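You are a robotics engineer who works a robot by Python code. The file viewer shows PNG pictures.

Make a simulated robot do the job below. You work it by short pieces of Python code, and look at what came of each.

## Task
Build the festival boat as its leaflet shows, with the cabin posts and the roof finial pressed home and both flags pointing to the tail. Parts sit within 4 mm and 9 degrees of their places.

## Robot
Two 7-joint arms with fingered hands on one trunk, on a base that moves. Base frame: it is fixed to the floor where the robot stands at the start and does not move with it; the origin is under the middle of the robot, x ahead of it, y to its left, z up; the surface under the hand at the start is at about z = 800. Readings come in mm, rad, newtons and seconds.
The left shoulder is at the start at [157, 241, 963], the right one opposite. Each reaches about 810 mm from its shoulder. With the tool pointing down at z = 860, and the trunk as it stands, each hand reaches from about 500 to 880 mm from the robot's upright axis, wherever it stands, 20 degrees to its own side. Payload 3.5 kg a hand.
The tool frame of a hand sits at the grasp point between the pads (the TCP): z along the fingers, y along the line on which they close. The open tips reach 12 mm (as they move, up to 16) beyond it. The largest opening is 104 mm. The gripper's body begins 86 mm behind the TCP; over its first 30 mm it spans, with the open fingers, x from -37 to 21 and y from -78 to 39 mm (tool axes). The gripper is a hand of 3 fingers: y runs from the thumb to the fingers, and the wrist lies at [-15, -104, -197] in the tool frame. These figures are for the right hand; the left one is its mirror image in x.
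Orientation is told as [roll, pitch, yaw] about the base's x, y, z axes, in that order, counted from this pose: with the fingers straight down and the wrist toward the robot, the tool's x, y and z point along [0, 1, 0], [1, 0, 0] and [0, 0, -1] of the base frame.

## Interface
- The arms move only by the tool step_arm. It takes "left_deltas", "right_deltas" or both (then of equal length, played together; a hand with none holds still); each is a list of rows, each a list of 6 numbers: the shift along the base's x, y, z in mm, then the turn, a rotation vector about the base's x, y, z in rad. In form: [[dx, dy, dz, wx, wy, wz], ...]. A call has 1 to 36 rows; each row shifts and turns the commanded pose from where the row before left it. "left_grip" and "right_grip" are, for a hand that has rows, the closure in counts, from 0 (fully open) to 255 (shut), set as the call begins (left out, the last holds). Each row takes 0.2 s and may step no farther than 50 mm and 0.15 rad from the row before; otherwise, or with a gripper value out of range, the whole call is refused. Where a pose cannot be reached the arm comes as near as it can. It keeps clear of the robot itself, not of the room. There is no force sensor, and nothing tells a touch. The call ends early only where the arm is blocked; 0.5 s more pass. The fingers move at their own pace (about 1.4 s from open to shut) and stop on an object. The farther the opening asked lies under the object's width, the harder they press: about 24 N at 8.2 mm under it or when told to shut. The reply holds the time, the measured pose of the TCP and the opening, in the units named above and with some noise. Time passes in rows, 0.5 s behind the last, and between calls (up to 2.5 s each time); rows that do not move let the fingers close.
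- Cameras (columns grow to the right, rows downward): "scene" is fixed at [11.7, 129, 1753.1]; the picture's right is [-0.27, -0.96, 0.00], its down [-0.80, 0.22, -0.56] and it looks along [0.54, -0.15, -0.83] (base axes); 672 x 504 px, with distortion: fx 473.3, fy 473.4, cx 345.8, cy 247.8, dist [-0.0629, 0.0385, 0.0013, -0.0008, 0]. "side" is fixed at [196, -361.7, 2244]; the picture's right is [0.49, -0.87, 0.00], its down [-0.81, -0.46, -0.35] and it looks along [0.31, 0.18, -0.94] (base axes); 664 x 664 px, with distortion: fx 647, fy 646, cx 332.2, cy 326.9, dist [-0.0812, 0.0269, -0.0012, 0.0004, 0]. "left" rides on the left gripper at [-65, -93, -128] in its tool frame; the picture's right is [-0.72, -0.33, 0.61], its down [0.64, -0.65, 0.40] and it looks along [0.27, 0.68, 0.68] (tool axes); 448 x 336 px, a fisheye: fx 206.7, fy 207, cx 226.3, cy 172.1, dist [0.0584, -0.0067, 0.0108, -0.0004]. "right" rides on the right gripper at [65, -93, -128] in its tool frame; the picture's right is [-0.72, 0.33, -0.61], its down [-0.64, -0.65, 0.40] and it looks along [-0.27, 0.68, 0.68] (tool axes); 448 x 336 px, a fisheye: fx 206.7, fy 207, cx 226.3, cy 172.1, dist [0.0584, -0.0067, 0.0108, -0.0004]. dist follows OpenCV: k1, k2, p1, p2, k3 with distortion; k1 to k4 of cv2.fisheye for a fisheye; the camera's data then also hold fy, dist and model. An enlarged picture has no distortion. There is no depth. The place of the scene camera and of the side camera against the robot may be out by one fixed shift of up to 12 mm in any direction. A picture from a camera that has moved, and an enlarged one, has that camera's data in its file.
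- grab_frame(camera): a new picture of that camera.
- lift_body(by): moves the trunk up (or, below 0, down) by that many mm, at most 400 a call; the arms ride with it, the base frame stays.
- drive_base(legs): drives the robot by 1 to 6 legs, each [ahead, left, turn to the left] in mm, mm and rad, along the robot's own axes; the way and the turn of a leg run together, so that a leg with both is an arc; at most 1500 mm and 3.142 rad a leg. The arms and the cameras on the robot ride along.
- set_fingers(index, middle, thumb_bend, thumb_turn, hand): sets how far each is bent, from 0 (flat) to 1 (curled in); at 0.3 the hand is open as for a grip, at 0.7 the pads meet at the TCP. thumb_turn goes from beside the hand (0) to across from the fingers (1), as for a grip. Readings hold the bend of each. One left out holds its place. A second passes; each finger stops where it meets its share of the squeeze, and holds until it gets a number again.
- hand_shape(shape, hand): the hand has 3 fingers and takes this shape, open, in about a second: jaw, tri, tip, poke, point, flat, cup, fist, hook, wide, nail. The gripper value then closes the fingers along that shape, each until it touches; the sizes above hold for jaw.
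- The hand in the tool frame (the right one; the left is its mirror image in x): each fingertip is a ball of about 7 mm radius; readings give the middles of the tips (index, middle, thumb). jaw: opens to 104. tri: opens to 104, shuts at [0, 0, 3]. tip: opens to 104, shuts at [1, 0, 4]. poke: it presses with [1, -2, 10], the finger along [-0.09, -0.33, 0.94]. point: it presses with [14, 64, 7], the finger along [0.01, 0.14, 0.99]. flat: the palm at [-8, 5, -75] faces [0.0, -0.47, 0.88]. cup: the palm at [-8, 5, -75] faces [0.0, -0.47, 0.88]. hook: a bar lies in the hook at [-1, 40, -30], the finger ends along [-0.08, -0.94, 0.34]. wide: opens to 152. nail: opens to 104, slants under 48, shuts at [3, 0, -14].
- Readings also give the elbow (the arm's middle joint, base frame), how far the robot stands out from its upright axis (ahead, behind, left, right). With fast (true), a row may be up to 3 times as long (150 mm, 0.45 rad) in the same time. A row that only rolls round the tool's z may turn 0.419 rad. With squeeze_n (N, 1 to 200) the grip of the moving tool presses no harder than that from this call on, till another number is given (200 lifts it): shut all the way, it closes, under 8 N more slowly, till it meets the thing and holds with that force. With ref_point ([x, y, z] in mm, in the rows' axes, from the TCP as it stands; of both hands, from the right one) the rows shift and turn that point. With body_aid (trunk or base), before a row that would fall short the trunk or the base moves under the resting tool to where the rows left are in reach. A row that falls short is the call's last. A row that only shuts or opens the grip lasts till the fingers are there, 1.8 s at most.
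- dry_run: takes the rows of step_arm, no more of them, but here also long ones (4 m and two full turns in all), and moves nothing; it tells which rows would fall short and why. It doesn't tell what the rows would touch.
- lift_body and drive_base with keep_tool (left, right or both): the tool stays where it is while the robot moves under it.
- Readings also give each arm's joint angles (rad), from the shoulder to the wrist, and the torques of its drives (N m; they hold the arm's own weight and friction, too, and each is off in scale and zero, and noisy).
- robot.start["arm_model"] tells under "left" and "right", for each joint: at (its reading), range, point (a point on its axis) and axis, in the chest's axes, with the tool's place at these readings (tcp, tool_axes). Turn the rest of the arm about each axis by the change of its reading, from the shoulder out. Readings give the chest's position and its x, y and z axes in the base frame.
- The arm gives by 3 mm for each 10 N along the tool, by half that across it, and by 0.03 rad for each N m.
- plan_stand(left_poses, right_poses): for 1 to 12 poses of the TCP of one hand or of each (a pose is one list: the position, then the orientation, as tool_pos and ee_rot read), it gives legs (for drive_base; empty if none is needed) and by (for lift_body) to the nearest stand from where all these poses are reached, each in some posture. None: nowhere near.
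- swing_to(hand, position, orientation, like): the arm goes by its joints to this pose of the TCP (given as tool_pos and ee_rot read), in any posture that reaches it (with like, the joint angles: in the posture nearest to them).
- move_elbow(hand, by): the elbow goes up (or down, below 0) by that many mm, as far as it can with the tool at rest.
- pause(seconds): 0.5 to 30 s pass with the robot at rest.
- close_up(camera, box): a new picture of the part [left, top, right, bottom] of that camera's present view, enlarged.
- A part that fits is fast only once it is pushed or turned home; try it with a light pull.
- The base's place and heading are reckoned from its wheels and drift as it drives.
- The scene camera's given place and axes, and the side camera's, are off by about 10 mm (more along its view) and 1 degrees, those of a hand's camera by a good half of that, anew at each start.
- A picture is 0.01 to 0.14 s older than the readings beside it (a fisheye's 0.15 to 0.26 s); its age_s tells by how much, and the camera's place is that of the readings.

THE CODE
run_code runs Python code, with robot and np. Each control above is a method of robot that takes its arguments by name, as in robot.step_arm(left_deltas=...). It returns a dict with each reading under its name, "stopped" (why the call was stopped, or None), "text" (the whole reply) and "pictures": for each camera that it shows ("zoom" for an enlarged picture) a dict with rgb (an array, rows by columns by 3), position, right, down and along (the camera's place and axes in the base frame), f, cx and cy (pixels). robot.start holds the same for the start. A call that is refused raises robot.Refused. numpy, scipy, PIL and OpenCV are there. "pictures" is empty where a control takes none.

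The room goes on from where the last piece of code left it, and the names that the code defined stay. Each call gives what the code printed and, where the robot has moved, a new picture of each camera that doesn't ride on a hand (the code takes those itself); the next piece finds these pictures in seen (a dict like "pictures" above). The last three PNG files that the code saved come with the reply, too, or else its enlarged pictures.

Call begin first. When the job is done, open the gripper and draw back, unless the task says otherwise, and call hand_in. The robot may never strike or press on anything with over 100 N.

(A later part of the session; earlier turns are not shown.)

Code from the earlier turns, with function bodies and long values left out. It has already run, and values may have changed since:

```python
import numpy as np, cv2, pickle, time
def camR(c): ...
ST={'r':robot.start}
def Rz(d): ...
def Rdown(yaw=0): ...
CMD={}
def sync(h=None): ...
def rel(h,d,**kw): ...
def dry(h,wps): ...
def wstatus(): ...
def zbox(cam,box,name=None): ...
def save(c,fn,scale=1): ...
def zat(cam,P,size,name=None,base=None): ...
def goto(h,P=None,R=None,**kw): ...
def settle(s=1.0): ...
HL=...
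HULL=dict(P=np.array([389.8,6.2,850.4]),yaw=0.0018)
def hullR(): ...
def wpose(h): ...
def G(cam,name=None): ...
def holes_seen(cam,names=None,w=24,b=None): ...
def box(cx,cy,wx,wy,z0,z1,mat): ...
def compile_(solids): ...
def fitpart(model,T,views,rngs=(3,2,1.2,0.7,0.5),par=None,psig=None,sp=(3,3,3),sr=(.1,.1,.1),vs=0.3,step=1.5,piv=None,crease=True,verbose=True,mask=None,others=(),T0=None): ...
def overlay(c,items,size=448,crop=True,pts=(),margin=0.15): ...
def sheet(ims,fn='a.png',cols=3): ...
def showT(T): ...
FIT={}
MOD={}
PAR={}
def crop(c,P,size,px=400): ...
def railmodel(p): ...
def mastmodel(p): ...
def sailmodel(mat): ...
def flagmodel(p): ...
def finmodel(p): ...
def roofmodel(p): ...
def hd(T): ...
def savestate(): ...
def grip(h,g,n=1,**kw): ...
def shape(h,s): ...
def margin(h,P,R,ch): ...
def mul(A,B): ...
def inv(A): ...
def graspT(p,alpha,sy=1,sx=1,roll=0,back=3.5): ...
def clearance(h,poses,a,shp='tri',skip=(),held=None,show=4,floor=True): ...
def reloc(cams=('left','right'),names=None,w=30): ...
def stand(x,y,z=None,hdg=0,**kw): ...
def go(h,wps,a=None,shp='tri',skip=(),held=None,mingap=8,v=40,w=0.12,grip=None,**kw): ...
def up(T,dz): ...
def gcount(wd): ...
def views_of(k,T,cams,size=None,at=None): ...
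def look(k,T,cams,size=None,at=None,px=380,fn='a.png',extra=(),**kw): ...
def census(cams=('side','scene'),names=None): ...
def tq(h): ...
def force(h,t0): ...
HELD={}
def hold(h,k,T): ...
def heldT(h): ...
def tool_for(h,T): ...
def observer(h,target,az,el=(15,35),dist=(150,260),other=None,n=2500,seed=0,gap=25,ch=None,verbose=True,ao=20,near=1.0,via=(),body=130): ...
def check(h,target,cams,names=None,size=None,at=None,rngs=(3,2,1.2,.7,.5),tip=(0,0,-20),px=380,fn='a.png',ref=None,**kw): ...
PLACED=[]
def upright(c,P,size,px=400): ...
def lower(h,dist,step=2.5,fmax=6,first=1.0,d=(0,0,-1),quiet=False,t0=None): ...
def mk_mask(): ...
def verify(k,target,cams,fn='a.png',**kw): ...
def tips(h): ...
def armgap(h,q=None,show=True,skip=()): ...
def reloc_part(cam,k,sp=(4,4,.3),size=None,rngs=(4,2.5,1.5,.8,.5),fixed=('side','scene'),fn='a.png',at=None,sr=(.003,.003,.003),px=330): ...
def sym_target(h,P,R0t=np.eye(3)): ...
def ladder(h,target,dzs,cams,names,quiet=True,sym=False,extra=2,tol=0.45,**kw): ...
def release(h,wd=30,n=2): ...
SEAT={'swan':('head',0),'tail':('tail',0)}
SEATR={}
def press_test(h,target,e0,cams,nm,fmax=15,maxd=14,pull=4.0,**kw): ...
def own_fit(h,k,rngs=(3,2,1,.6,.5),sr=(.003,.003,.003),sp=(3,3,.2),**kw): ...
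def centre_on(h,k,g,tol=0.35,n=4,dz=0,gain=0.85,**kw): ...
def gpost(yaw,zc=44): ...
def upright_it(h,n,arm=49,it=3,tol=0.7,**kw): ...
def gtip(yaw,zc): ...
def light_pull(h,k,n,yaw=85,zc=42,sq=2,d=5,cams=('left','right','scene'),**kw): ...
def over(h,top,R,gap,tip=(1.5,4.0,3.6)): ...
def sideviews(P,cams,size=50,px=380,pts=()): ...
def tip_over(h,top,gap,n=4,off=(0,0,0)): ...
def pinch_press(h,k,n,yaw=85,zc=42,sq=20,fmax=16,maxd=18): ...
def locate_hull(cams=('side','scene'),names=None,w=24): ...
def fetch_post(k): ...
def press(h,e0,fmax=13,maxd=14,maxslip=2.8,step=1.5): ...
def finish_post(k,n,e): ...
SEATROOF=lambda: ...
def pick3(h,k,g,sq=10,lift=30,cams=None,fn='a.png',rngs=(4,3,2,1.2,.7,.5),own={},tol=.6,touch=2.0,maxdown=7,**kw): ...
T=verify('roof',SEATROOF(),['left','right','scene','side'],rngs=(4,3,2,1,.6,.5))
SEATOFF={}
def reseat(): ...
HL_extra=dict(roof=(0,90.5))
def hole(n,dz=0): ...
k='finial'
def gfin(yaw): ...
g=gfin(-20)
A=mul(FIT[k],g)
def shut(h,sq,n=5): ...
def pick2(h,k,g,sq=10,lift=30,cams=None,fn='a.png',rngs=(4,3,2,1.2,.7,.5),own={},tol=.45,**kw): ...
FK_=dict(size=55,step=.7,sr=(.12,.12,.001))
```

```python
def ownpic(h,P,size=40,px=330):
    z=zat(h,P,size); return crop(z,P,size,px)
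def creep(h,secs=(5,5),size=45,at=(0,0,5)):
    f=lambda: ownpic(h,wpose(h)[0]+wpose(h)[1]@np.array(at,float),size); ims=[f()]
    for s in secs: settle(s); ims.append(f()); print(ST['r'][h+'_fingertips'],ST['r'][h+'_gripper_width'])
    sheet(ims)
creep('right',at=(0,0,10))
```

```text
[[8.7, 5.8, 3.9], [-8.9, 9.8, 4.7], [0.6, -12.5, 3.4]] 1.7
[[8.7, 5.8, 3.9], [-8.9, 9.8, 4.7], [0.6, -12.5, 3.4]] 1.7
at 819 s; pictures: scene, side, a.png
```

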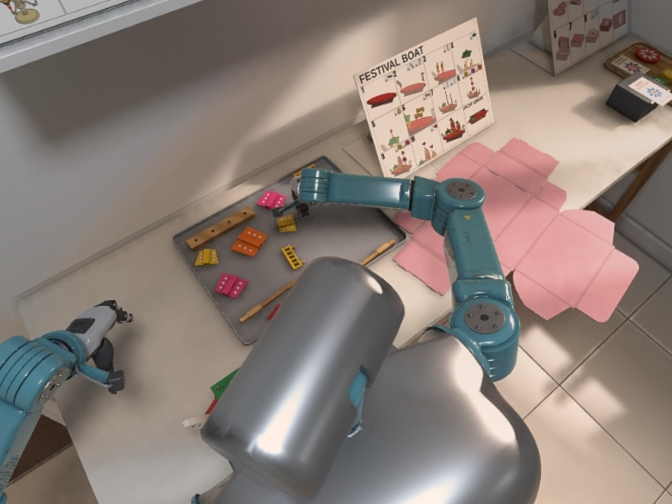

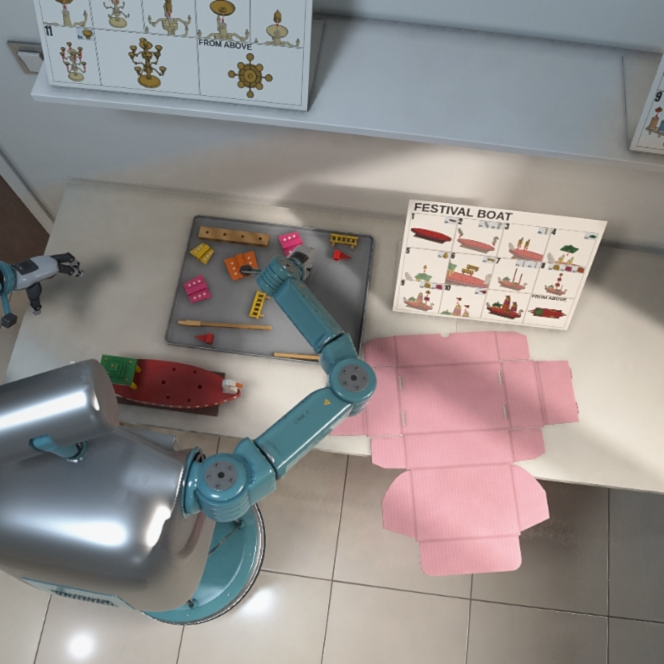

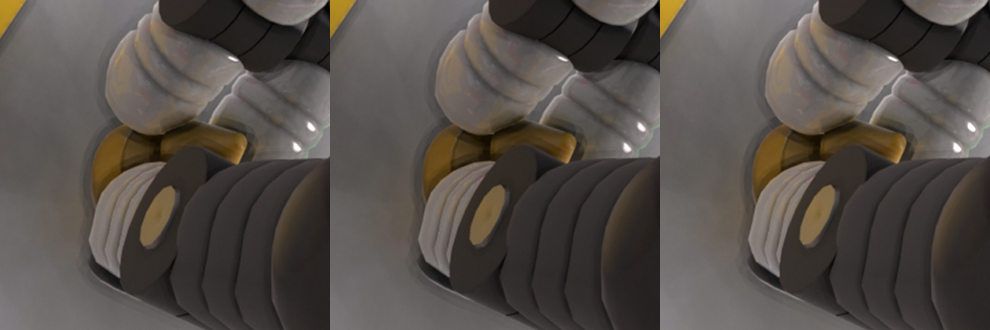

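```python
go('right',[up(wpose('right'),60),([620,-130,1010],Rdown(25))],held=HELD['right'],v=25,w=.08,mingap=3)
stand(-140,100); settle(); locate_hull(); reloc()
HL_extra['fin']=tuple((hullR().T@(FIT['roof'][0]-HULL['P']))[:2]); ZF=52.2+28.1
go('right',[(hole('fin',ZF+70),Rdown(55))],held=HELD['right'],v=25,w=.08)
B=tool_for('right',up(sym_target('right',hole('fin',ZF)),20)); go('right',[B],held=HELD['right'],v=15,mingap=5); settle(); FIT[k]=heldT('right')
O=observer('left',hole('fin',ZF+15),(140,200),el=(-4,8),dist=(130,230),n=4000)
go('left',[O]); settle()
z=zat('left',hole('fin',ZF+20),60,'fin1'); T=FIT[k]
sheet([upright(z,hole('fin',ZF+20),50,448),overlay(z,[(MOD[k],T),(MOD['roof'],FIT['roof'])],crop=False)])
```

```text
gaps: floor 4.9 (part @0), y2 16.0 (index @0), pink2 41.3 (index @0)
 base [-141.59  104.51    0.01] chest z 1110.0
 hull moved [ 0.01 -0.02] -0.00 deg n 7 rms 0.01
 drift at hull [ 1.   -1.67] -0.14 deg n 11 rms 0.83
 gaps: roof 40.5 (part @7), post0 69.2 (part @6), post1 71.6 (part @6)
 gaps: roof 11.6 (part @2), post1 46.8 (part @2), post2 47.0 (part @2)
 observer [424.28 253.08 891.26] az,el [140.67  -1.09] d 154 margin 0.28 rot 0.93
 gaps: tail 30.6 (thumb @8), hull 34.0 (thumb @8), floor 43.5 (thumb @8)
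at 832 s; pictures: scene, side, a.png
```

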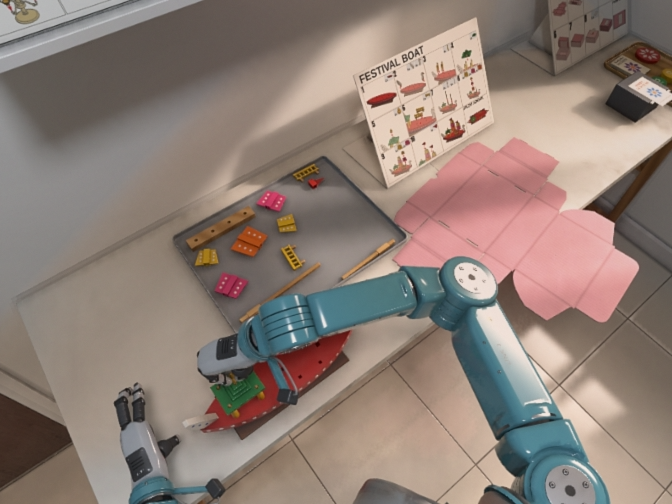

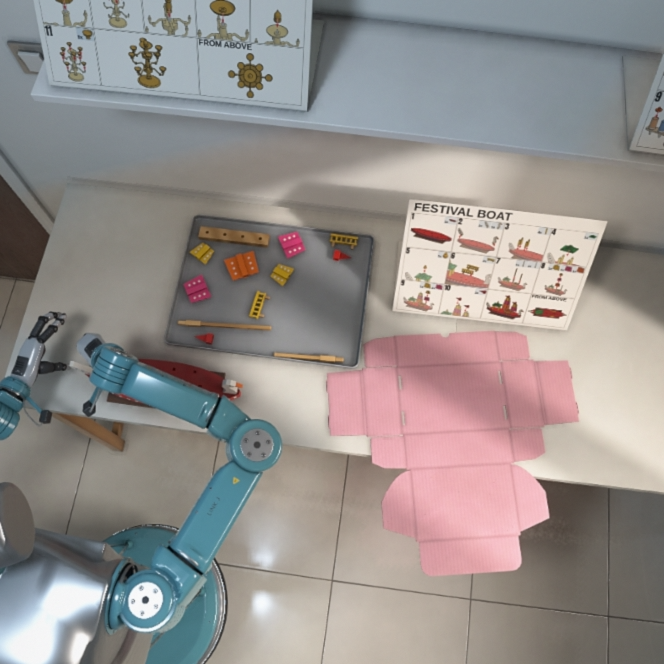

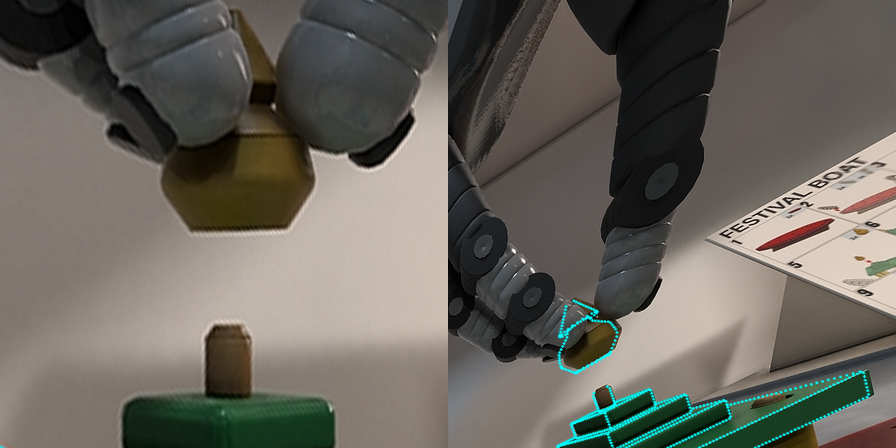

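```python
p=PAR['roof']; MOD['rooftop']=compile_(roofmodel(p)[2:])
def tie(cam,views,names):
    "shift a hand camera's pictures so that nearby holes, or a placed part, fall where they are known to be"
    if isinstance(names,dict):
        m,T=names['model'],names['T'](); z=zat(cam,T[0]+T[1]@np.array(names['at'],float),names['size'])
        if z is None: return False
        try: T2,info=fitpart(m,T,[z],rngs=(2.5,1.5,.8,.5),sp=(.8,.8,.8),sr=(1e-4,)*3,vs=.001,mask=names.get('mask',mk_mask)(),verbose=False,step=.8,others=[(MOD[k],heldT(h)) for h,(k,_) in HELD.items()])
        except Exception as e: print(' tie failed',e); return False
        s=T[0]-T2[0]; print(' tie',cam,'%d/%d'%(info['inl'][0],info['nvis'][0]),s)
        if info['inl'][0]<25 or info['inl'][0]<0.3*info['nvis'][0]: return False
    else:
        hs=holes_seen(cam,names,w=20)
        if not hs: print(' tie: no holes'); return False
        p0=views[0]['position']; R=camR(views[0]); A=np.eye(3)/0.7**2; b=np.zeros(3)
        for n,p,d in hs:
            D=R@d; M=(np.eye(3)-np.outer(D,D))/0.1**2; A+=M; b+=M@(hole(n)-p0)
        s=np.linalg.solve(A,b); print(' tie',cam,[n for n,_,_ in hs],s)
    for v in views: v['position']=v['position']+s
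    return True
TIER=dict(model=MOD['rooftop'],T=lambda:FIT['roof'],at=(0,0,26),size=55)
vs=views_of(k,FIT[k],['left','right'],45); [tie(v['cam'],[v],TIER) for v in vs]
T,info=fitpart(finmodel,FIT[k],vs,rngs=(2,1.2,.7,.5),par=PAR['finial'],psig=.5,mask=mk_mask(),sr=(.1,.1,.001),step=.5,vs=.15); print(info['par']); showT(T)
MOD[k]=compile_(finmodel(info['par'])); hold('right',k,T); FIT[k]=T
FK_=dict(size=45,at=(0,0,8),step=.5,sr=(.1,.1,.001),tip=(0,0,0)); cams=['left','right','scene']
e,ang=ladder('right',(hole('fin',ZF),np.eye(3)),[15,12,10],cams,TIER,sym=True,**FK_)
z=zat('left',hole('fin',ZF+12),60); save(upright(z,hole('fin',ZF+12),40,380),'b.png')
```

```text
tie left 193/347 [0.13 0.57 0.17]
 tie right 326/387 [ 0.48 -0.68 -0.69]
 fit inl ['le 57/100', 'ri 48/77'] sd [0.21 0.18 0.19] [0.94 1.34 0.06] shift [0.08 0.08]
[ 5.61  8.73  4.54  8.69  6.39  7.89 10.32  3.64 14.68  3.5  16.3   5.57 24.86]
  P [378.46 107.88 949.91] x [0.257, 0.966, -0.028] y [-0.966, 0.257, 0.018] z [0.024, 0.022, 0.999]
 dz 15.0 tip [-1.38  0.2  15.34] ang [0.6  1.21 0.05]
 dz 12.0 tip [ 0.21  0.38 11.97] ang [ 2.03  2.48 -0.05]
 dz 10.0 tip [ 1.01 -0.31 10.62] ang [-2.13 -2.45 -0.01]
 tie left 217/347 [0.05 0.56 0.72]
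 tie right 260/339 [ 1.22 -0.82 -0.54]
 fit inl ['le 46/74', 'ri 44/75', 'sc 18/51'] sd [0.15 0.12 0.15] [0.75 0.87 0.06] shift [0.11 0.18 0.07]
 in hand shifted [ 0.58 -0.06  0.24] [-0.15 -0.18  0.  ] 
 TIP-target [-0.08  0.14  9.94] ang [-0.38 -0.1   0.09]
 arm right swan 170, roof 199, post1 209
at 838 s; pictures: scene, side, a.png, b.png
```

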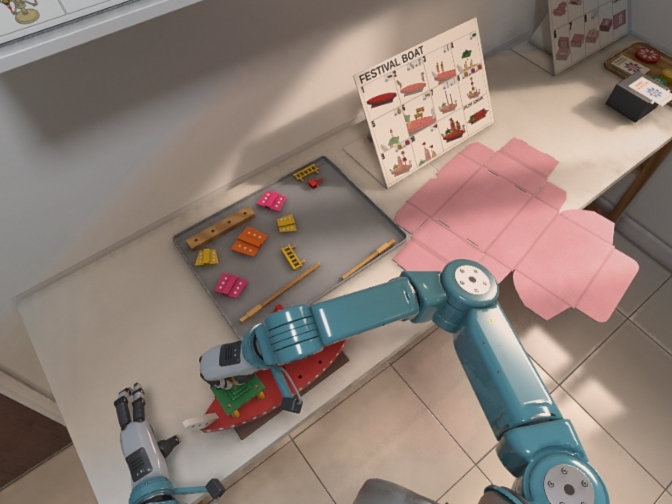

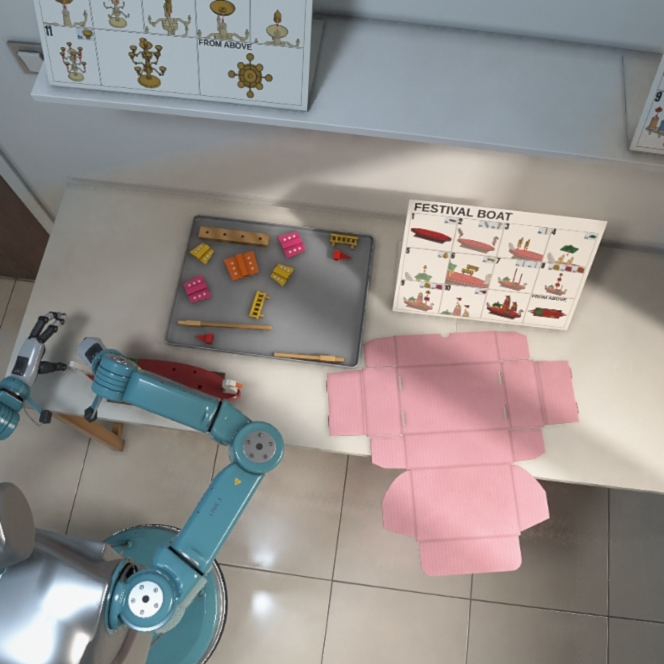

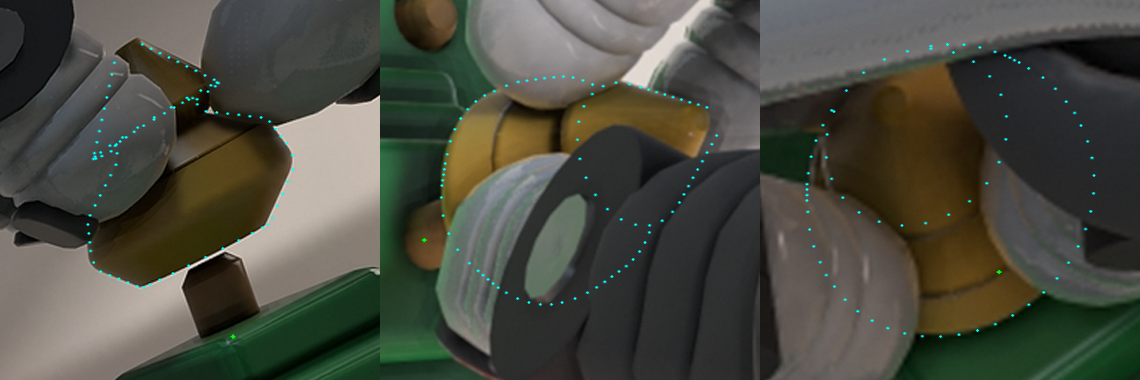

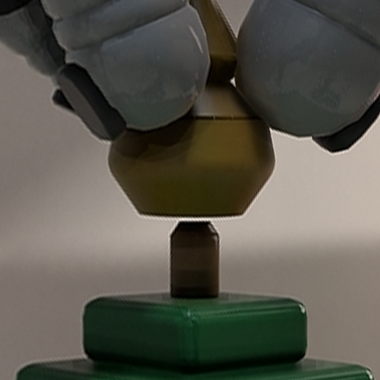

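```python
t0=tq('right'); ok,d=lower('right',9.5,step=1.2,fmax=2.2,t0=t0)
e,ang=check('right',sym_target('right',hole('fin',ZF)),cams,TIER,rngs=(3,2,1,.6,.5),fn=None,**FK_); print(ST['r']['right_fingertips'])
z=zat('left',hole('fin',ZF+8),60); save(upright(z,hole('fin',ZF+8),40,380),'b.png')
```

```text
lower 1.2:[-0.4, -0.2, 0.5] 2.4:[0.0, 0.4, -0.1] 3.6:[-0.8, -0.3, 0.8] 4.8:[-0.2, 0.0, 0.3] 6.0:[-0.2, 0.1, 0.2] 7.2:[-0.1, 0.0, 0.3] 8.4:[0.2, -0.4, 1.4] 9.5:[-0.3, -0.7, 2.4]
 moved [-0.14 -0.87 -9.25] cmd 9.5 F [ 0.83 -0.34  2.7 ]
 tie left 186/329 [0.31 0.94 0.76]
 tie right 192/258 [ 0.62 -0.05 -0.87]
 fit inl ['le 18/74', 'ri 28/84', 'sc 17/45'] sd [0.16 0.14 0.2 ] [0.74 0.77 0.06] shift [0.03 0.06 0.04]
 in hand shifted [ 0.29 -0.73 -0.36] [-3.73 -1.98  0.  ] 
 TIP-target [ 0.08 -1.46  0.33] ang [-4.12 -2.13 -0.  ]
[[8.7, 5.8, 3.9], [-7.2, 8.4, 4.7], [0.6, -12.5, 3.4]]
at 842 s; pictures: scene, side, b.png
```

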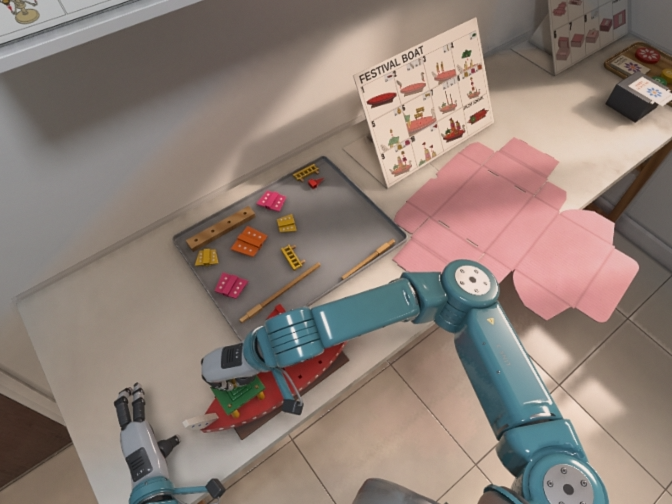

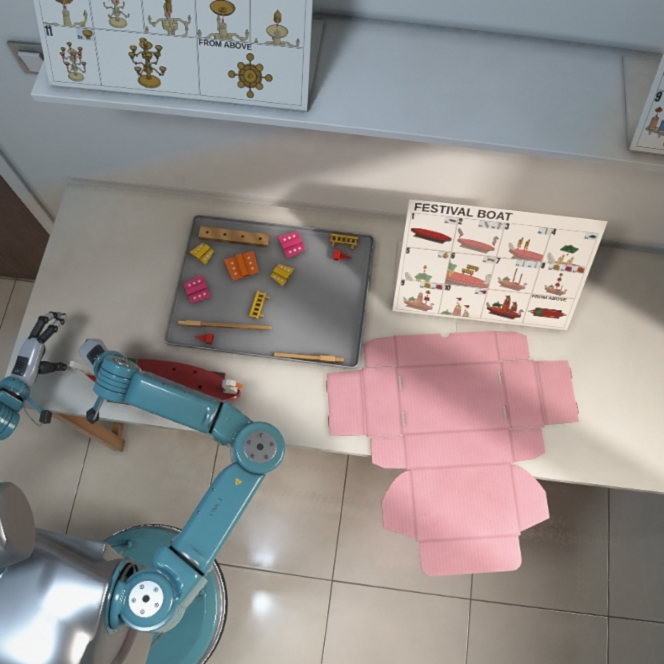

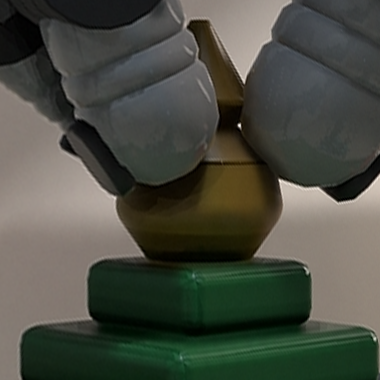

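```python
r=grip('right',255,n=3,squeeze_n=12); settle(.5); print(ST['r']['right_fingertips'],force('right',t0)); ST['t0']=t0
z=zat('left',hole('fin',ZF+8),60); ims=[upright(z,hole('fin',ZF+8),40,330)]
def press(h,e0,fmax=13,maxd=14,maxslip=2.8,step=1.5,cb=None):
    ST['tol']=30; t0=ST['t0']; z0=wpose(h)[0][2]; d=0; log=[]
    while d<maxd:
        rel(h,[0,0,-step],v=1.5); d+=step; F=force(h,t0); slip=z0-wpose(h)[0][2]-e0; log.append('%.1f:%.1fN(%.1f)'%(d,F[2],slip))
        if F[2]>fmax or slip>maxslip or np.linalg.norm(F[:2])>6: break
    settle(.5); print(' press',' '.join(log),'F',force(h,t0),ST['r'][h+'_fingertips'])
    if cb: cb()
    rel(h,[0,0,max(0,d-e0-max(slip,0)-1.5)],v=2.5); print(' eased F',force(h,t0))
snap=lambda: ims.append(upright(zat('left',hole('fin',ZF+8),60),hole('fin',ZF+8),40,330))
press('right',0.2,fmax=14,cb=snap); release('right',28); rel('right',[0,0,30],v=10); settle(); snap(); sheet(ims)
PLACED.append('finial'); SEAT['finial']=('fin',ZF); locate_hull(); reseat()
```

```text
[[8.9, 4.0, 2.7], [-8.6, 9.3, 3.6], [1.4, -9.7, 3.0]] [0.58 0.03 1.4 ]
 press 1.5:4.0N(-0.0) 3.0:7.4N(0.2) 4.5:7.3N(0.6) 6.0:9.3N(1.3) 7.5:9.9N(1.8) 9.0:11.8N(2.0) 10.5:14.4N(2.5) F [-1.32 -0.86 14.7 ] [[9.4, 2.4, 3.1], [-10.7, 7.8, 3.2], [0.7, -10.3, 1.5]]
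 eased F [-1.93 -1.79  5.98]
 hull: too few holes 2
at 852 s; pictures: scene, side, a.png
```

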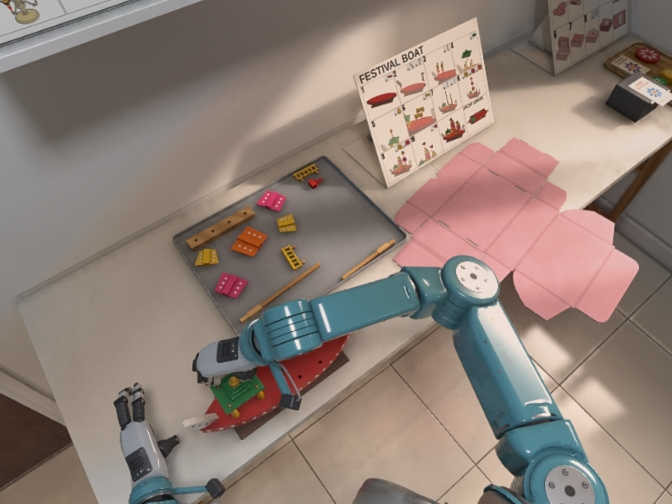

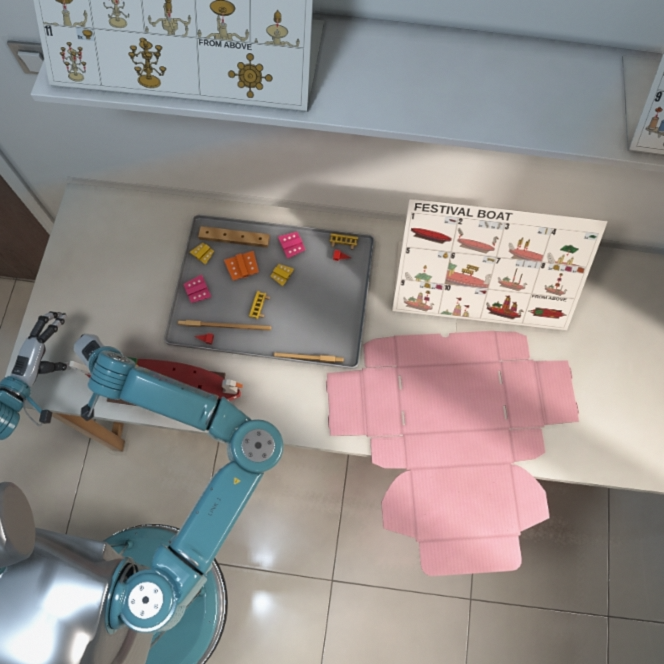

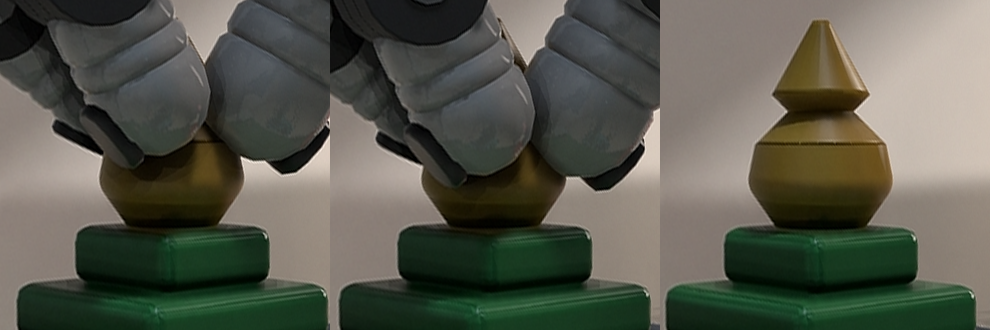

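```python
shape('right','tip'); grip('right',gcount(26)); k='finial'; FIT[k]=(hole('fin',ZF),np.eye(3)); g=gtip(55,15.2); A=mul(FIT[k],g)
go('right',[up(A,3)],shp='tip',mingap=1,v=10); settle(.6); centre_on('right',k,g,tol=.5,n=3,size=50,step=.7)
snap=lambda: ims.append(upright(zat('left',hole('fin',ZF-5),100),hole('fin',ZF-5),80,380)); ims=[]
t0=tq('right'); shut('right',2); print(ST['r']['right_fingertips'],force('right',t0)); snap(); P0=wpose('right')[0]
rel('right',[0,0,3.5],v=1); settle(.5); print(wpose('right')[0]-P0,force('right',t0)); snap()
rel('right',[0,0,-4],v=1); grip('right',gcount(28),n=2); rel('right',[0,0,35],v=10); settle(); snap(); sheet(ims)
```

```text
gaps: finial 7.1 (thumb @2), roof 12.8 (index @2), post2 31.2 (index @2)
  centre [ 0.68  1.64 -2.64] tool axes [0.39 1.74 2.64]
  centre [ 1.45  0.58 -1.26] tool axes [-0.85  1.3   1.26]
  centre [0.18 0.37 0.65] tool axes [ 0.07  0.41 -0.65]
[[0.6, 11.3, 4.5], [-8.9, -3.1, -51.7], [0.5, -13.4, 1.6]] [0.18 0.23 1.14]
[-0.39  0.83  3.03] [-0.12 -0.23 -0.02]
at 867 s; pictures: scene, side, a.png
```

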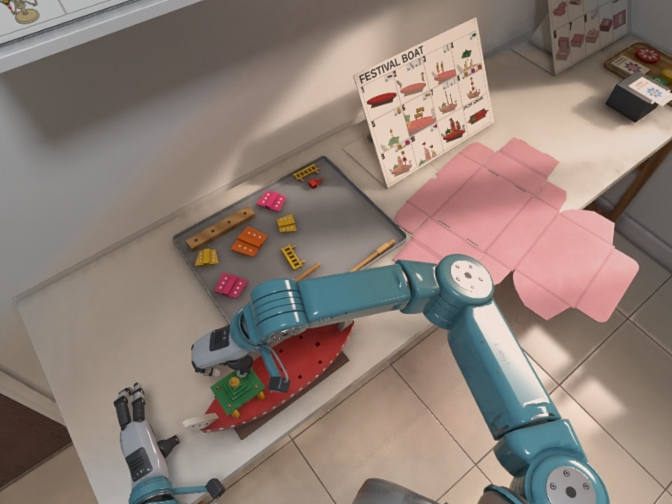

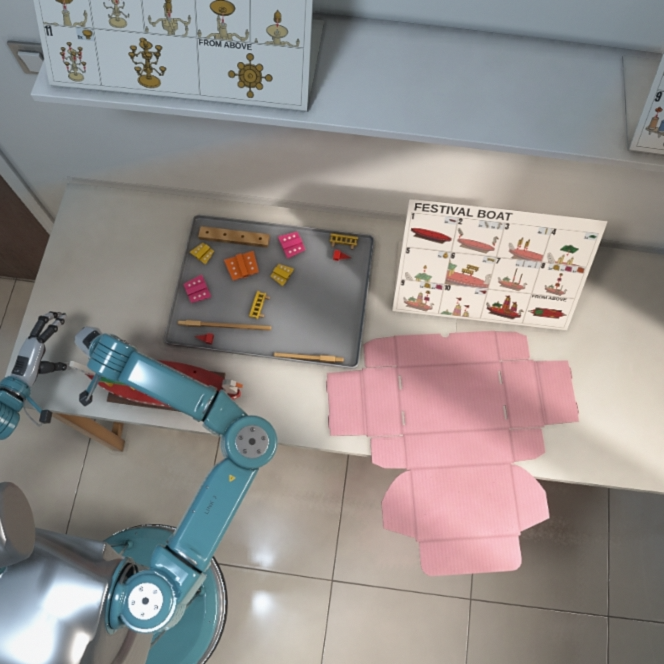

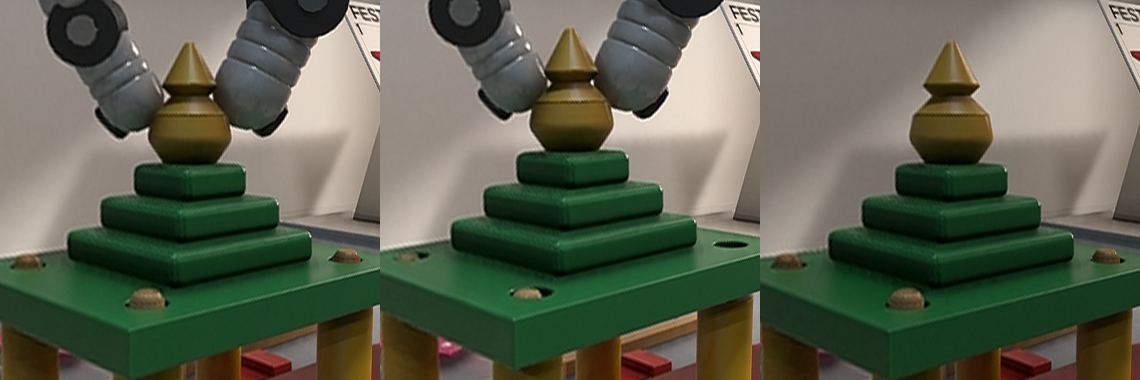

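```python
go('right',[up(CMD['right'],20),([420,-80,1030],Rdown(20))],shp='tip'); go('left',[up(CMD['left'],50),([300,320,1020],Rdown(-30))]); settle(.5); locate_hull()
T=verify('roof',FIT['roof'],['scene','side'],rngs=(2,1,.6,.5),fn=None); SEATOFF['roof']=hullR().T@(T[0]-hole('roof',52.2)); HL_extra['fin']=tuple((hullR().T@(T[0]-HULL['P']))[:2]); reseat(); savestate()
census(names=[k for k in FIT if k not in PLACED])
# the rack
def rackmodel(p): return [box(0,0,p[0],p[1],0,p[2],'wood')]
vs=[zat(c,[785,-47,812],220) for c in ['side','scene']]
RT,info=fitpart(rackmodel,(np.array([784.7,-47.6,804.4]),Rz(1.6)),vs,par=[26,175,15.7],psig=[3,5,.5],sp=(1,1,.1),sr=(.001,.001,.01),rngs=(5,3,2,1,.6)); print(info['par']); showT(RT); RACK=(compile_(rackmodel(info['par'])),RT); RACKZ=RT[0][2]+info['par'][2]
save(overlay(vs[0],[RACK]),'b.png')
stand(50,60); settle(); reloc(); grip('right',gcount(80),squeeze_n=3)
k='rail1'; g=graspT([3.6,0,19],0,1); A=mul(FIT[k],g); clearance('right',[A],47,'tip')
go('right',[up(A,100),up(A,30)],shp='tip'); settle(); reloc_part('right',k)
```

```text
gaps: finial 22.2 (thumb @0), roof 36.0 (thumb @0), post2 58.9 (index @0)
 gaps: tail 21.1 (thumb @2), hull 33.9 (thumb @0), floor 43.7 (thumb @0)
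 hull moved [0.02 0.03] -0.00 deg n 9 rms 0.01
 fit inl ['sc 408/539', 'si 395/615'] sd [0.28 0.24 0.65] [0.13 0.12 0.06] shift [0.06 0.06]
 roof moved [-0.28 -0.57  1.54] turn [ 0.2   0.27 -0.07]
rail1 [0.1, -0.1, -0.1] ['410/505', '22/40']; mastL [0.1, -0.0, -0.1] ['302/335', '323/409']; mastS [0.0, 0.0, -0.2] ['350/376', '48/124']; orange [-0.1, -0.2, 0.2] ['373/425', '409/423']; pink1 [0.1, -0.1, -0.0] ['267/364', '318/360']; pink2 [-0.1, -0.2, 0.0] ['284/365', '336/371']; y1 [0.1, 0.0, 0.1] ['220/304', '246/309']; y2 [-0.0, -0.2, 0.1] ['247/301', '233/284']; flag1 [0.3, -0.0, 0.0] ['56/119', '132/204']; rail2 [-0.0, -0.2, -0.0] ['393/519', '412/490']; flag2 [-0.3, -0.3, -0.0] ['158/184', '171/184']; 
 fit inl ['si 422/435', 'sc 402/435'] sd [0.25 0.21 0.1 ] [0.05 0.06 0.04] shift [0.16 0.18]
[ 29.84 174.68  15.45]
  P [785.09 -47.5  804.41] x [1.0, 0.03, 0.0] y [-0.03, 1.0, -0.0] z [-0.0, 0.0, 1.0]
 base [54.77 52.31  0.01] chest z 1109.0
 drift at hull [-0.9  -0.68] -0.09 deg n 5 rms 0.11
 gaps: floor 0.3 (index @0), mastL 1.1 (thumb @0), rail1 5.7 (thumb @0), y2 25.5 (index @0)
 gaps: mastL 23.7 (thumb @8), rail1 25.2 (index @8), floor 30.3 (index @8)
 fixed cams: rail1 [ 0.05 -0.13 -0.11] ['119/443', '103/211']
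 own cam: drift [-0.3   0.31  0.06] 305/410
at 879 s; pictures: scene, side, b.png, a.png
```

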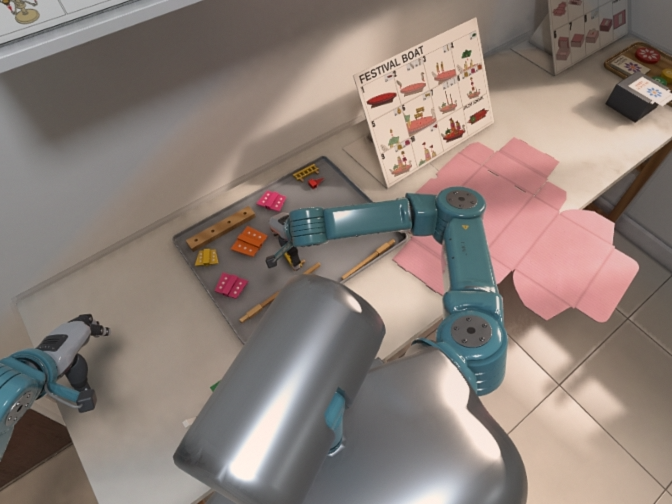

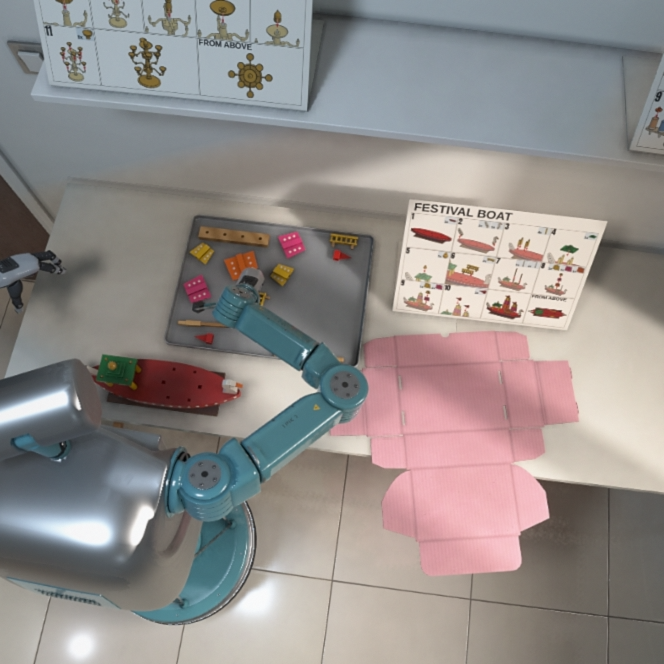

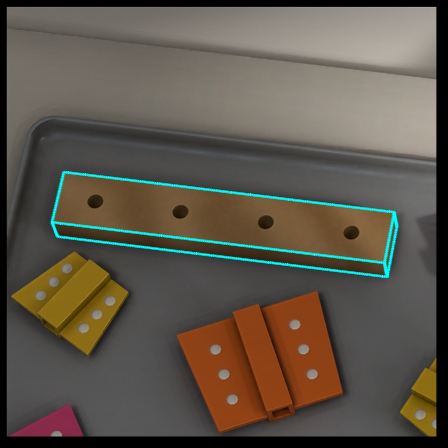

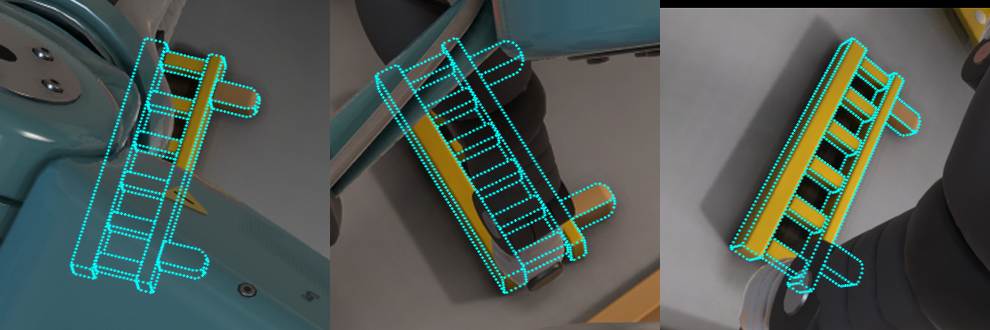

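```python
import inspect
wstatus()
```

```text
zoom (cam, box, name=None)
rpy2R (r)
R2rpy (R)
rv (v)
logR (R)
unit (v)
orth (M)
camR (c)
proj_cam (c, X)
proj (c, P)
ray_cam (c, uv)
ray (c, uv)
onz (c, uv, z)
onplane (c, uv, p, n)
tri (obs)
fk_chest (h, q, full=False)
chest_of (r)
fk (h, q, ch)
upd (r)
pose (h, r=None)
status ()
plane_of (c, a, b)
toW (v)
toB (v)
wpose (h)
wchest (r=None)
wbase ()
camW (c)
Rz (d)
Ry (d)
Rx (d)
Rdown (yaw=0)
Rzy (z, y)
Rzx (z, x)
chest_model (bx, by, hd, z)
ik (h, P, R, ch, q0, it=60, wn=0.15)
ik_all (h, P, R, ch, n=8, seed=0)
rows_to (P0, R0_, P1, R1, v=40, w=0.12, nmin=1)
sync (h=None)
play (h, rows, grip=None, **kw)
move (h, P=None, R=None, v=40, w=0.12, grip=None, nmin=1, **kw)
rel (h, d, **kw)
path_rows (h, wps, v=40, w=0.12)
path (h, wps, v=40, w=0.12, grip=None, **kw)
dry (h, wps)
wstatus ()
_store (c, cam, name)
grab (cam, name=None)
zbox (cam, box, name=None)
save (c, fn, scale=1)
cal (c)
uncal (c)
G (cam, name=None)
zat (cam, P, size, name=None, base=None)
rect (c, o, a, b, wa, wb, res=0.1)
top (c, o, w, res=0.1, h=None)
find_hole (c, P, w=30, res=0.1)
collect (cam, tag, names=None)
goto (h, P=None, R=None, **kw)
bundle (OBS, H, cams, verbose=True, pw=0.15)
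pnp (obs, Hh)
alt (mode)
avgpose (tg, w=(1, 1, 1))
hullpts (g)
fitmodel (use, cam='right', sp=0.5, sr=1.0, verbose=True)
settle (s=1.0)
collect2 (cam, tag)
blank ()
hullR ()
hole (n, dz=0)
RWt ()
ptW (P)
ptB (P)
wpose_raw (h, r=None)
_setcam (c, p, R)
holes_seen (cam, names=None, w=24, b=None)
jointfit ()
fitfix (c, pts)
survey (cam, names=None)
dots (c, o, w, kind='white', res=0.15)
refix (c)
gridded (c, o, a, b, wa, wb, ppm=7, step=10)
ax (deg)
loft (rings, mat, smooth=False)
rr (cx, cy, wx, wy, z)
ring (cx, cy, r, z, n=24)
box (cx, cy, wx, wy, z0, z1, mat)
slab (pts, t, mat, x0=0)
peg (cx, cy, wx, wy, z0, z1, ch, mat='wood', cl=None)
lathe (prof, mat, cx=0, cy=0, n=24)
_earclip (V, f, nrm)
compile_ (solids)
occluded (o, X, V, T, eps=0.25)
samples (m, T, c, step=1.5, crease=True)
matp (rgb, mat)
measure (m, T, c, rng, step=1.5, crease=True, mask=None, others=())
fitpart (model, T, views, rngs=(3, 2, 1.2, 0.7, 0.5), par=None, psig=None, sp=(3, 3, 3), sr=(0.1, 0.1, 0.1), vs=0.3, step=1.5, piv=None, crease=True, verbose=True, mask=None, others=(), T0=None)
overlay (c, items, size=448, crop=True, pts=(), margin=0.15)
sheet (ims, fn='a.png', cols=3)
flatT (P, deg, up=1)
showT (T)
outline (px, x0, o, deg, org, degp)
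slabmodel (p)
V_ (k, cam, i=0)
crop (c, P, size, px=400)
railmodel (p)
mastmodel (p)
sailmodel (mat)
tube (w, b, z0, z1, mat)
flagmodel (p)
postmodel (p)
finmodel (p)
roofmodel (p)
hd (T)
fitshape (k, fn, T, par, psig, vk=None, rngs=(3, 2, 1.2, 0.8, 0.6, 0.5), **kw)
along (P, deg, d)
search_fit (m, cands, views, rngs=(3, 1.5, 0.7), **kw)
upT (P, deg=0)
savestate ()
handviews (h, cams, size=130, px=400, off=(0, 0, -25))
tips (h)
grip (h, g, n=1, **kw)
shape (h, s)
aik (h, P, R, ch, psi=array([0.  , 0.1 , 0.21, 0.31, 0.42, 0.52, 0.63, 0.73, 0.84, 0.94, 1.05, 1.15, 1.26, 1.36, 1.47, 1.57, 1.68, 1.78, 1.88, 1.99, 2.09, 2.2 , 2.3 , 2.41, 2.51,
       2.62, 2.72, 2.83, 2.93, 3.04, 3.14, 3.25, 3.35, 3.46, 3.56, 3.67, 3.77, 3.87, 3.98, 4.08, 4.19, 4.29, 4.4 , 4.5 , 4.61, 4.71, 4.82, 4.92, 5.03, 5.13,
       5.24, 5.34, 5.45, 5.55, 5.65, 5.76, 5.86, 5.97, 6.07, 6.18]))
margin (h, P, R, ch)
bestq (h, P, R, ch)
stands (reqs, xs=(-200, -130, -70, 0, 60), ys=range(-400, 301, 100), hs=(0,), zs=(970, 1070, 1170), top=5)
mul (A, B)
inv (A)
graspT (p, alpha, sy=1, sx=1, roll=0, back=3.5)
seat (n, dz=0)
surf (m, step=2.0)
psurf (k)
_grid (o, a, b, step)
scene_pts (skip=())
hand_spheres (h, a, shp='tri')
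clearance (h, poses, a, shp='tri', skip=(), held=None, show=4, floor=True)
interp (h, wps, v=25, w=0.12)
handgap (a=None, b=None, al=58, ar=58)
rigid2 (A, B)
locate_hull (cams=('side', 'scene'), names=None, w=24)
apply_DR (th, t)
reloc (cams=('left', 'right'), names=None, w=30)
stand (x, y, z=None, hdg=0, **kw)
exact (h, P, R, tol=0.5, n=2, v=10)
up (T, dz)
back (T, d)
gcount (wd)
hand_occ (h)
mk_mask ()
views_of (k, T, cams, size=None, at=None)
look (k, T, cams, size=None, at=None, px=380, fn='a.png', extra=(), **kw)
flatfit (k, T, cams, rngs=(3, 2, 1.2, 0.7, 0.5), **kw)
census (cams=('side', 'scene'), names=None)
tq (h)
force (h, t0)
hold (h, k, T)
heldT (h)
tool_for (h, T)
observer (h, target, az, el=(15, 35), dist=(150, 260), other=None, n=2500, seed=0, gap=25, ch=None, verbose=True, ao=20, near=1.0, via=(), body=130)
tie (cam, views, names)
check (h, target, cams, names=None, size=None, at=None, rngs=(3, 2, 1.2, 0.7, 0.5), tip=(0, 0, -20), px=380, fn='a.png', ref=None, **kw)
nudge (h, T, v=6, rot=True, tip=(0, 0, -20))
upright (c, P, size, px=400)
lower (h, dist, step=2.5, fmax=6, first=1.0, d=(0, 0, -1), quiet=False, t0=None)
deckmask (fn)
_mk0 ()
verify (k, target, cams, fn='a.png', **kw)
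pick (h, k, g, sq=10, lift=30, cams=None, pre=5, extra=0.3, fn='a.png', rngs=(4, 3, 2, 1.2, 0.7, 0.5), dirn=None, **kw)
arm_spheres (h, q=None, ch=None)
armgap (h, q=None, show=True, skip=())
align (h, target, dz, cams, names, n=3, tol=0.35, atol=0.7, **kw)
posture (h, P, R, ch)
ladder (h, target, dzs, cams, names, quiet=True, sym=False, extra=2, tol=0.45, **kw)
unbind (h, ang, arm, gain=1.0)
gpost (yaw, zc=44)
reloc_part (cam, k, sp=(4, 4, 0.3), size=None, rngs=(4, 2.5, 1.5, 0.8, 0.5), fixed=('side', 'scene'), fn='a.png', at=None, sr=(0.003, 0.003, 0.003), px=330)
postseat (n)
sym_target (h, P, R0t=array([[1., 0., 0.],
       [0., 1., 0.],
       [0., 0., 1.]]))
postmodel2 (p)
release (h, wd=30, n=2)
reseat ()
fetch_post (k)
bring_post (k, n, yaw=55, az=(110, 200))
insert_post (n)
press_test (h, target, e0, cams, nm, fmax=15, maxd=14, pull=4.0, **kw)
own_fit (h, k, rngs=(3, 2, 1, 0.6, 0.5), sr=(0.003, 0.003, 0.003), sp=(3, 3, 0.2), **kw)
centre_on (h, k, g, tol=0.35, n=4, dz=0, gain=0.85, **kw)
upright_it (h, n, arm=49, it=3, tol=0.7, **kw)
_hs (cam, names=None, w=24, b=None)
gtip (yaw, zc)
light_pull (h, k, n, yaw=85, zc=42, sq=2, d=5, cams=('left', 'right', 'scene'), **kw)
over (h, top, R, gap, tip=(1.5, 4.0, 3.6))
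sideviews (P, cams, size=50, px=380, pts=())
tip_over (h, top, gap, n=4, off=(0, 0, 0))
pinch_press (h, k, n, yaw=85, zc=42, sq=20, fmax=16, maxd=18)
pick2 (h, k, g, sq=10, lift=30, cams=None, fn='a.png', rngs=(4, 3, 2, 1.2, 0.7, 0.5), own={}, tol=0.45, **kw)
press (h, e0, fmax=13, maxd=14, maxslip=2.8, step=1.5, cb=None)
finish_post (k, n, e)
SEATROOF ()
pick3 (h, k, g, sq=10, lift=30, cams=None, fn='a.png', rngs=(4, 3, 2, 1.2, 0.7, 0.5), own={}, tol=0.6, touch=2.0, maxdown=7, **kw)
gfin (yaw)
shut (h, sq, n=5)
ownpic (h, P, size=40, px=330)
creep (h, secs=(5, 5), size=45, at=(0, 0, 5))
snap ()
rackmodel (p)
left [ 494.83  277.52 1018.96] x [0.49 0.87 0.  ] y [ 0.87 -0.49  0.  ] z [ 0.  0. -1.] w 103.6 
   q [ 1.27  0.93 -0.47  2.3   1.36 -1.75  0.57] elb [ 328.68  533.37 1032.3 ]
right [ 617.   -133.91  845.22] x [0.09 1.   0.  ] y [ 1.   -0.09 -0.  ] z [-0.  0. -1.] w 78.0 
   q [ 1.47  0.82 -1.39  1.97  0.74 -1.4   1.28] elb [ 376.87 -381.92 1038.3 ]
base [49.22 55.43  0.01] chest [ 128.9    57.49 1110.2 ] t 878.9
at 879 s; pictures: none, as the robot has not moved
```

```python
c=G('side'); save(c,'a.png')
c=zat('side',[660,-170,805],560); save(c,'b.png')
c=zat('scene',[385,20,870],420); save(c,'c.png')
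```

```text
at 879 s; pictures: a.png, b.png, c.png
```

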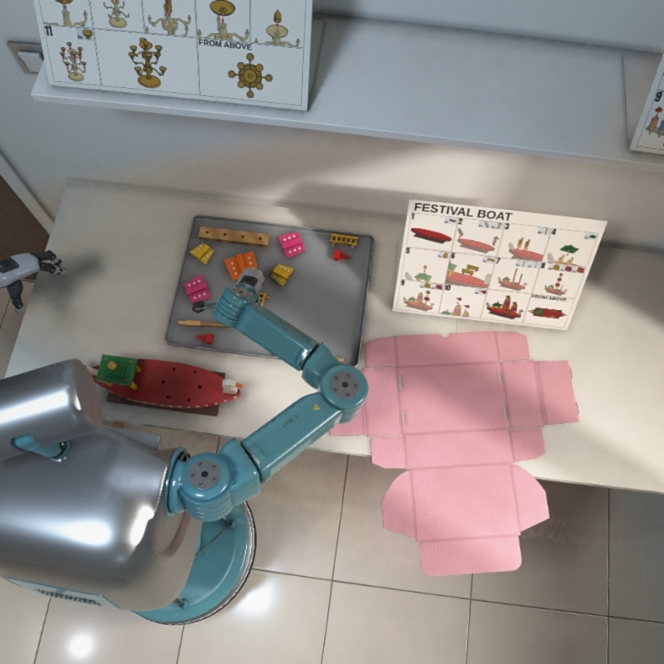

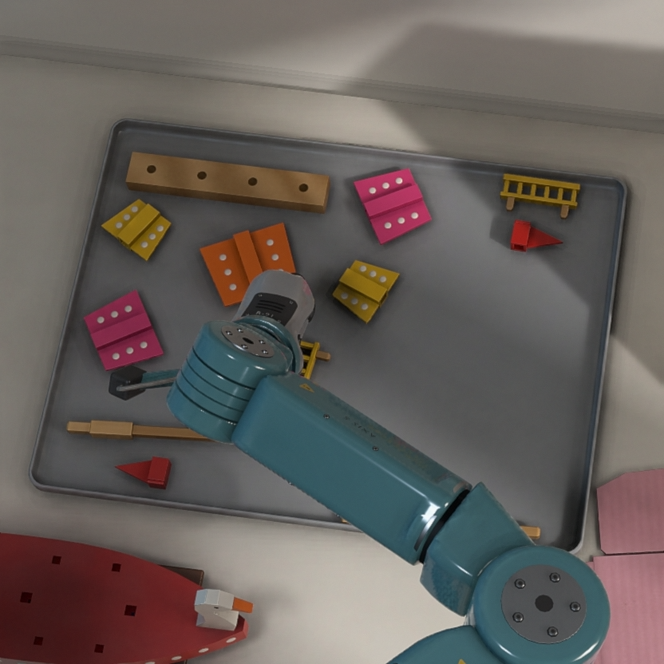

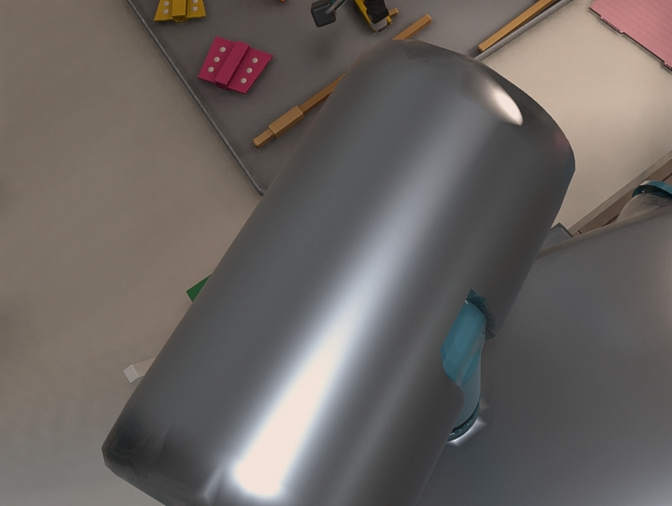

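```python
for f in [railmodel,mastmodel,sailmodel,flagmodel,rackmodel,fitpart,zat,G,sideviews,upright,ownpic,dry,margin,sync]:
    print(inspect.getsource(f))
print(PAR)
for k in FIT: print(k,np.round(FIT[k][0],1),round(hd(FIT[k]),1))
print(HULL, SEAT, SEATOFF, SEATR, HL_extra)
c=zbox('side',[390,195,610,335]); save(c,'a.png',2)
```

```text
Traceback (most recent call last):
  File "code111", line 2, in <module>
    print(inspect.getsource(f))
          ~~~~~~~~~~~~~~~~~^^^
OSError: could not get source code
at 879 s; pictures: none, as the robot has not moved
```

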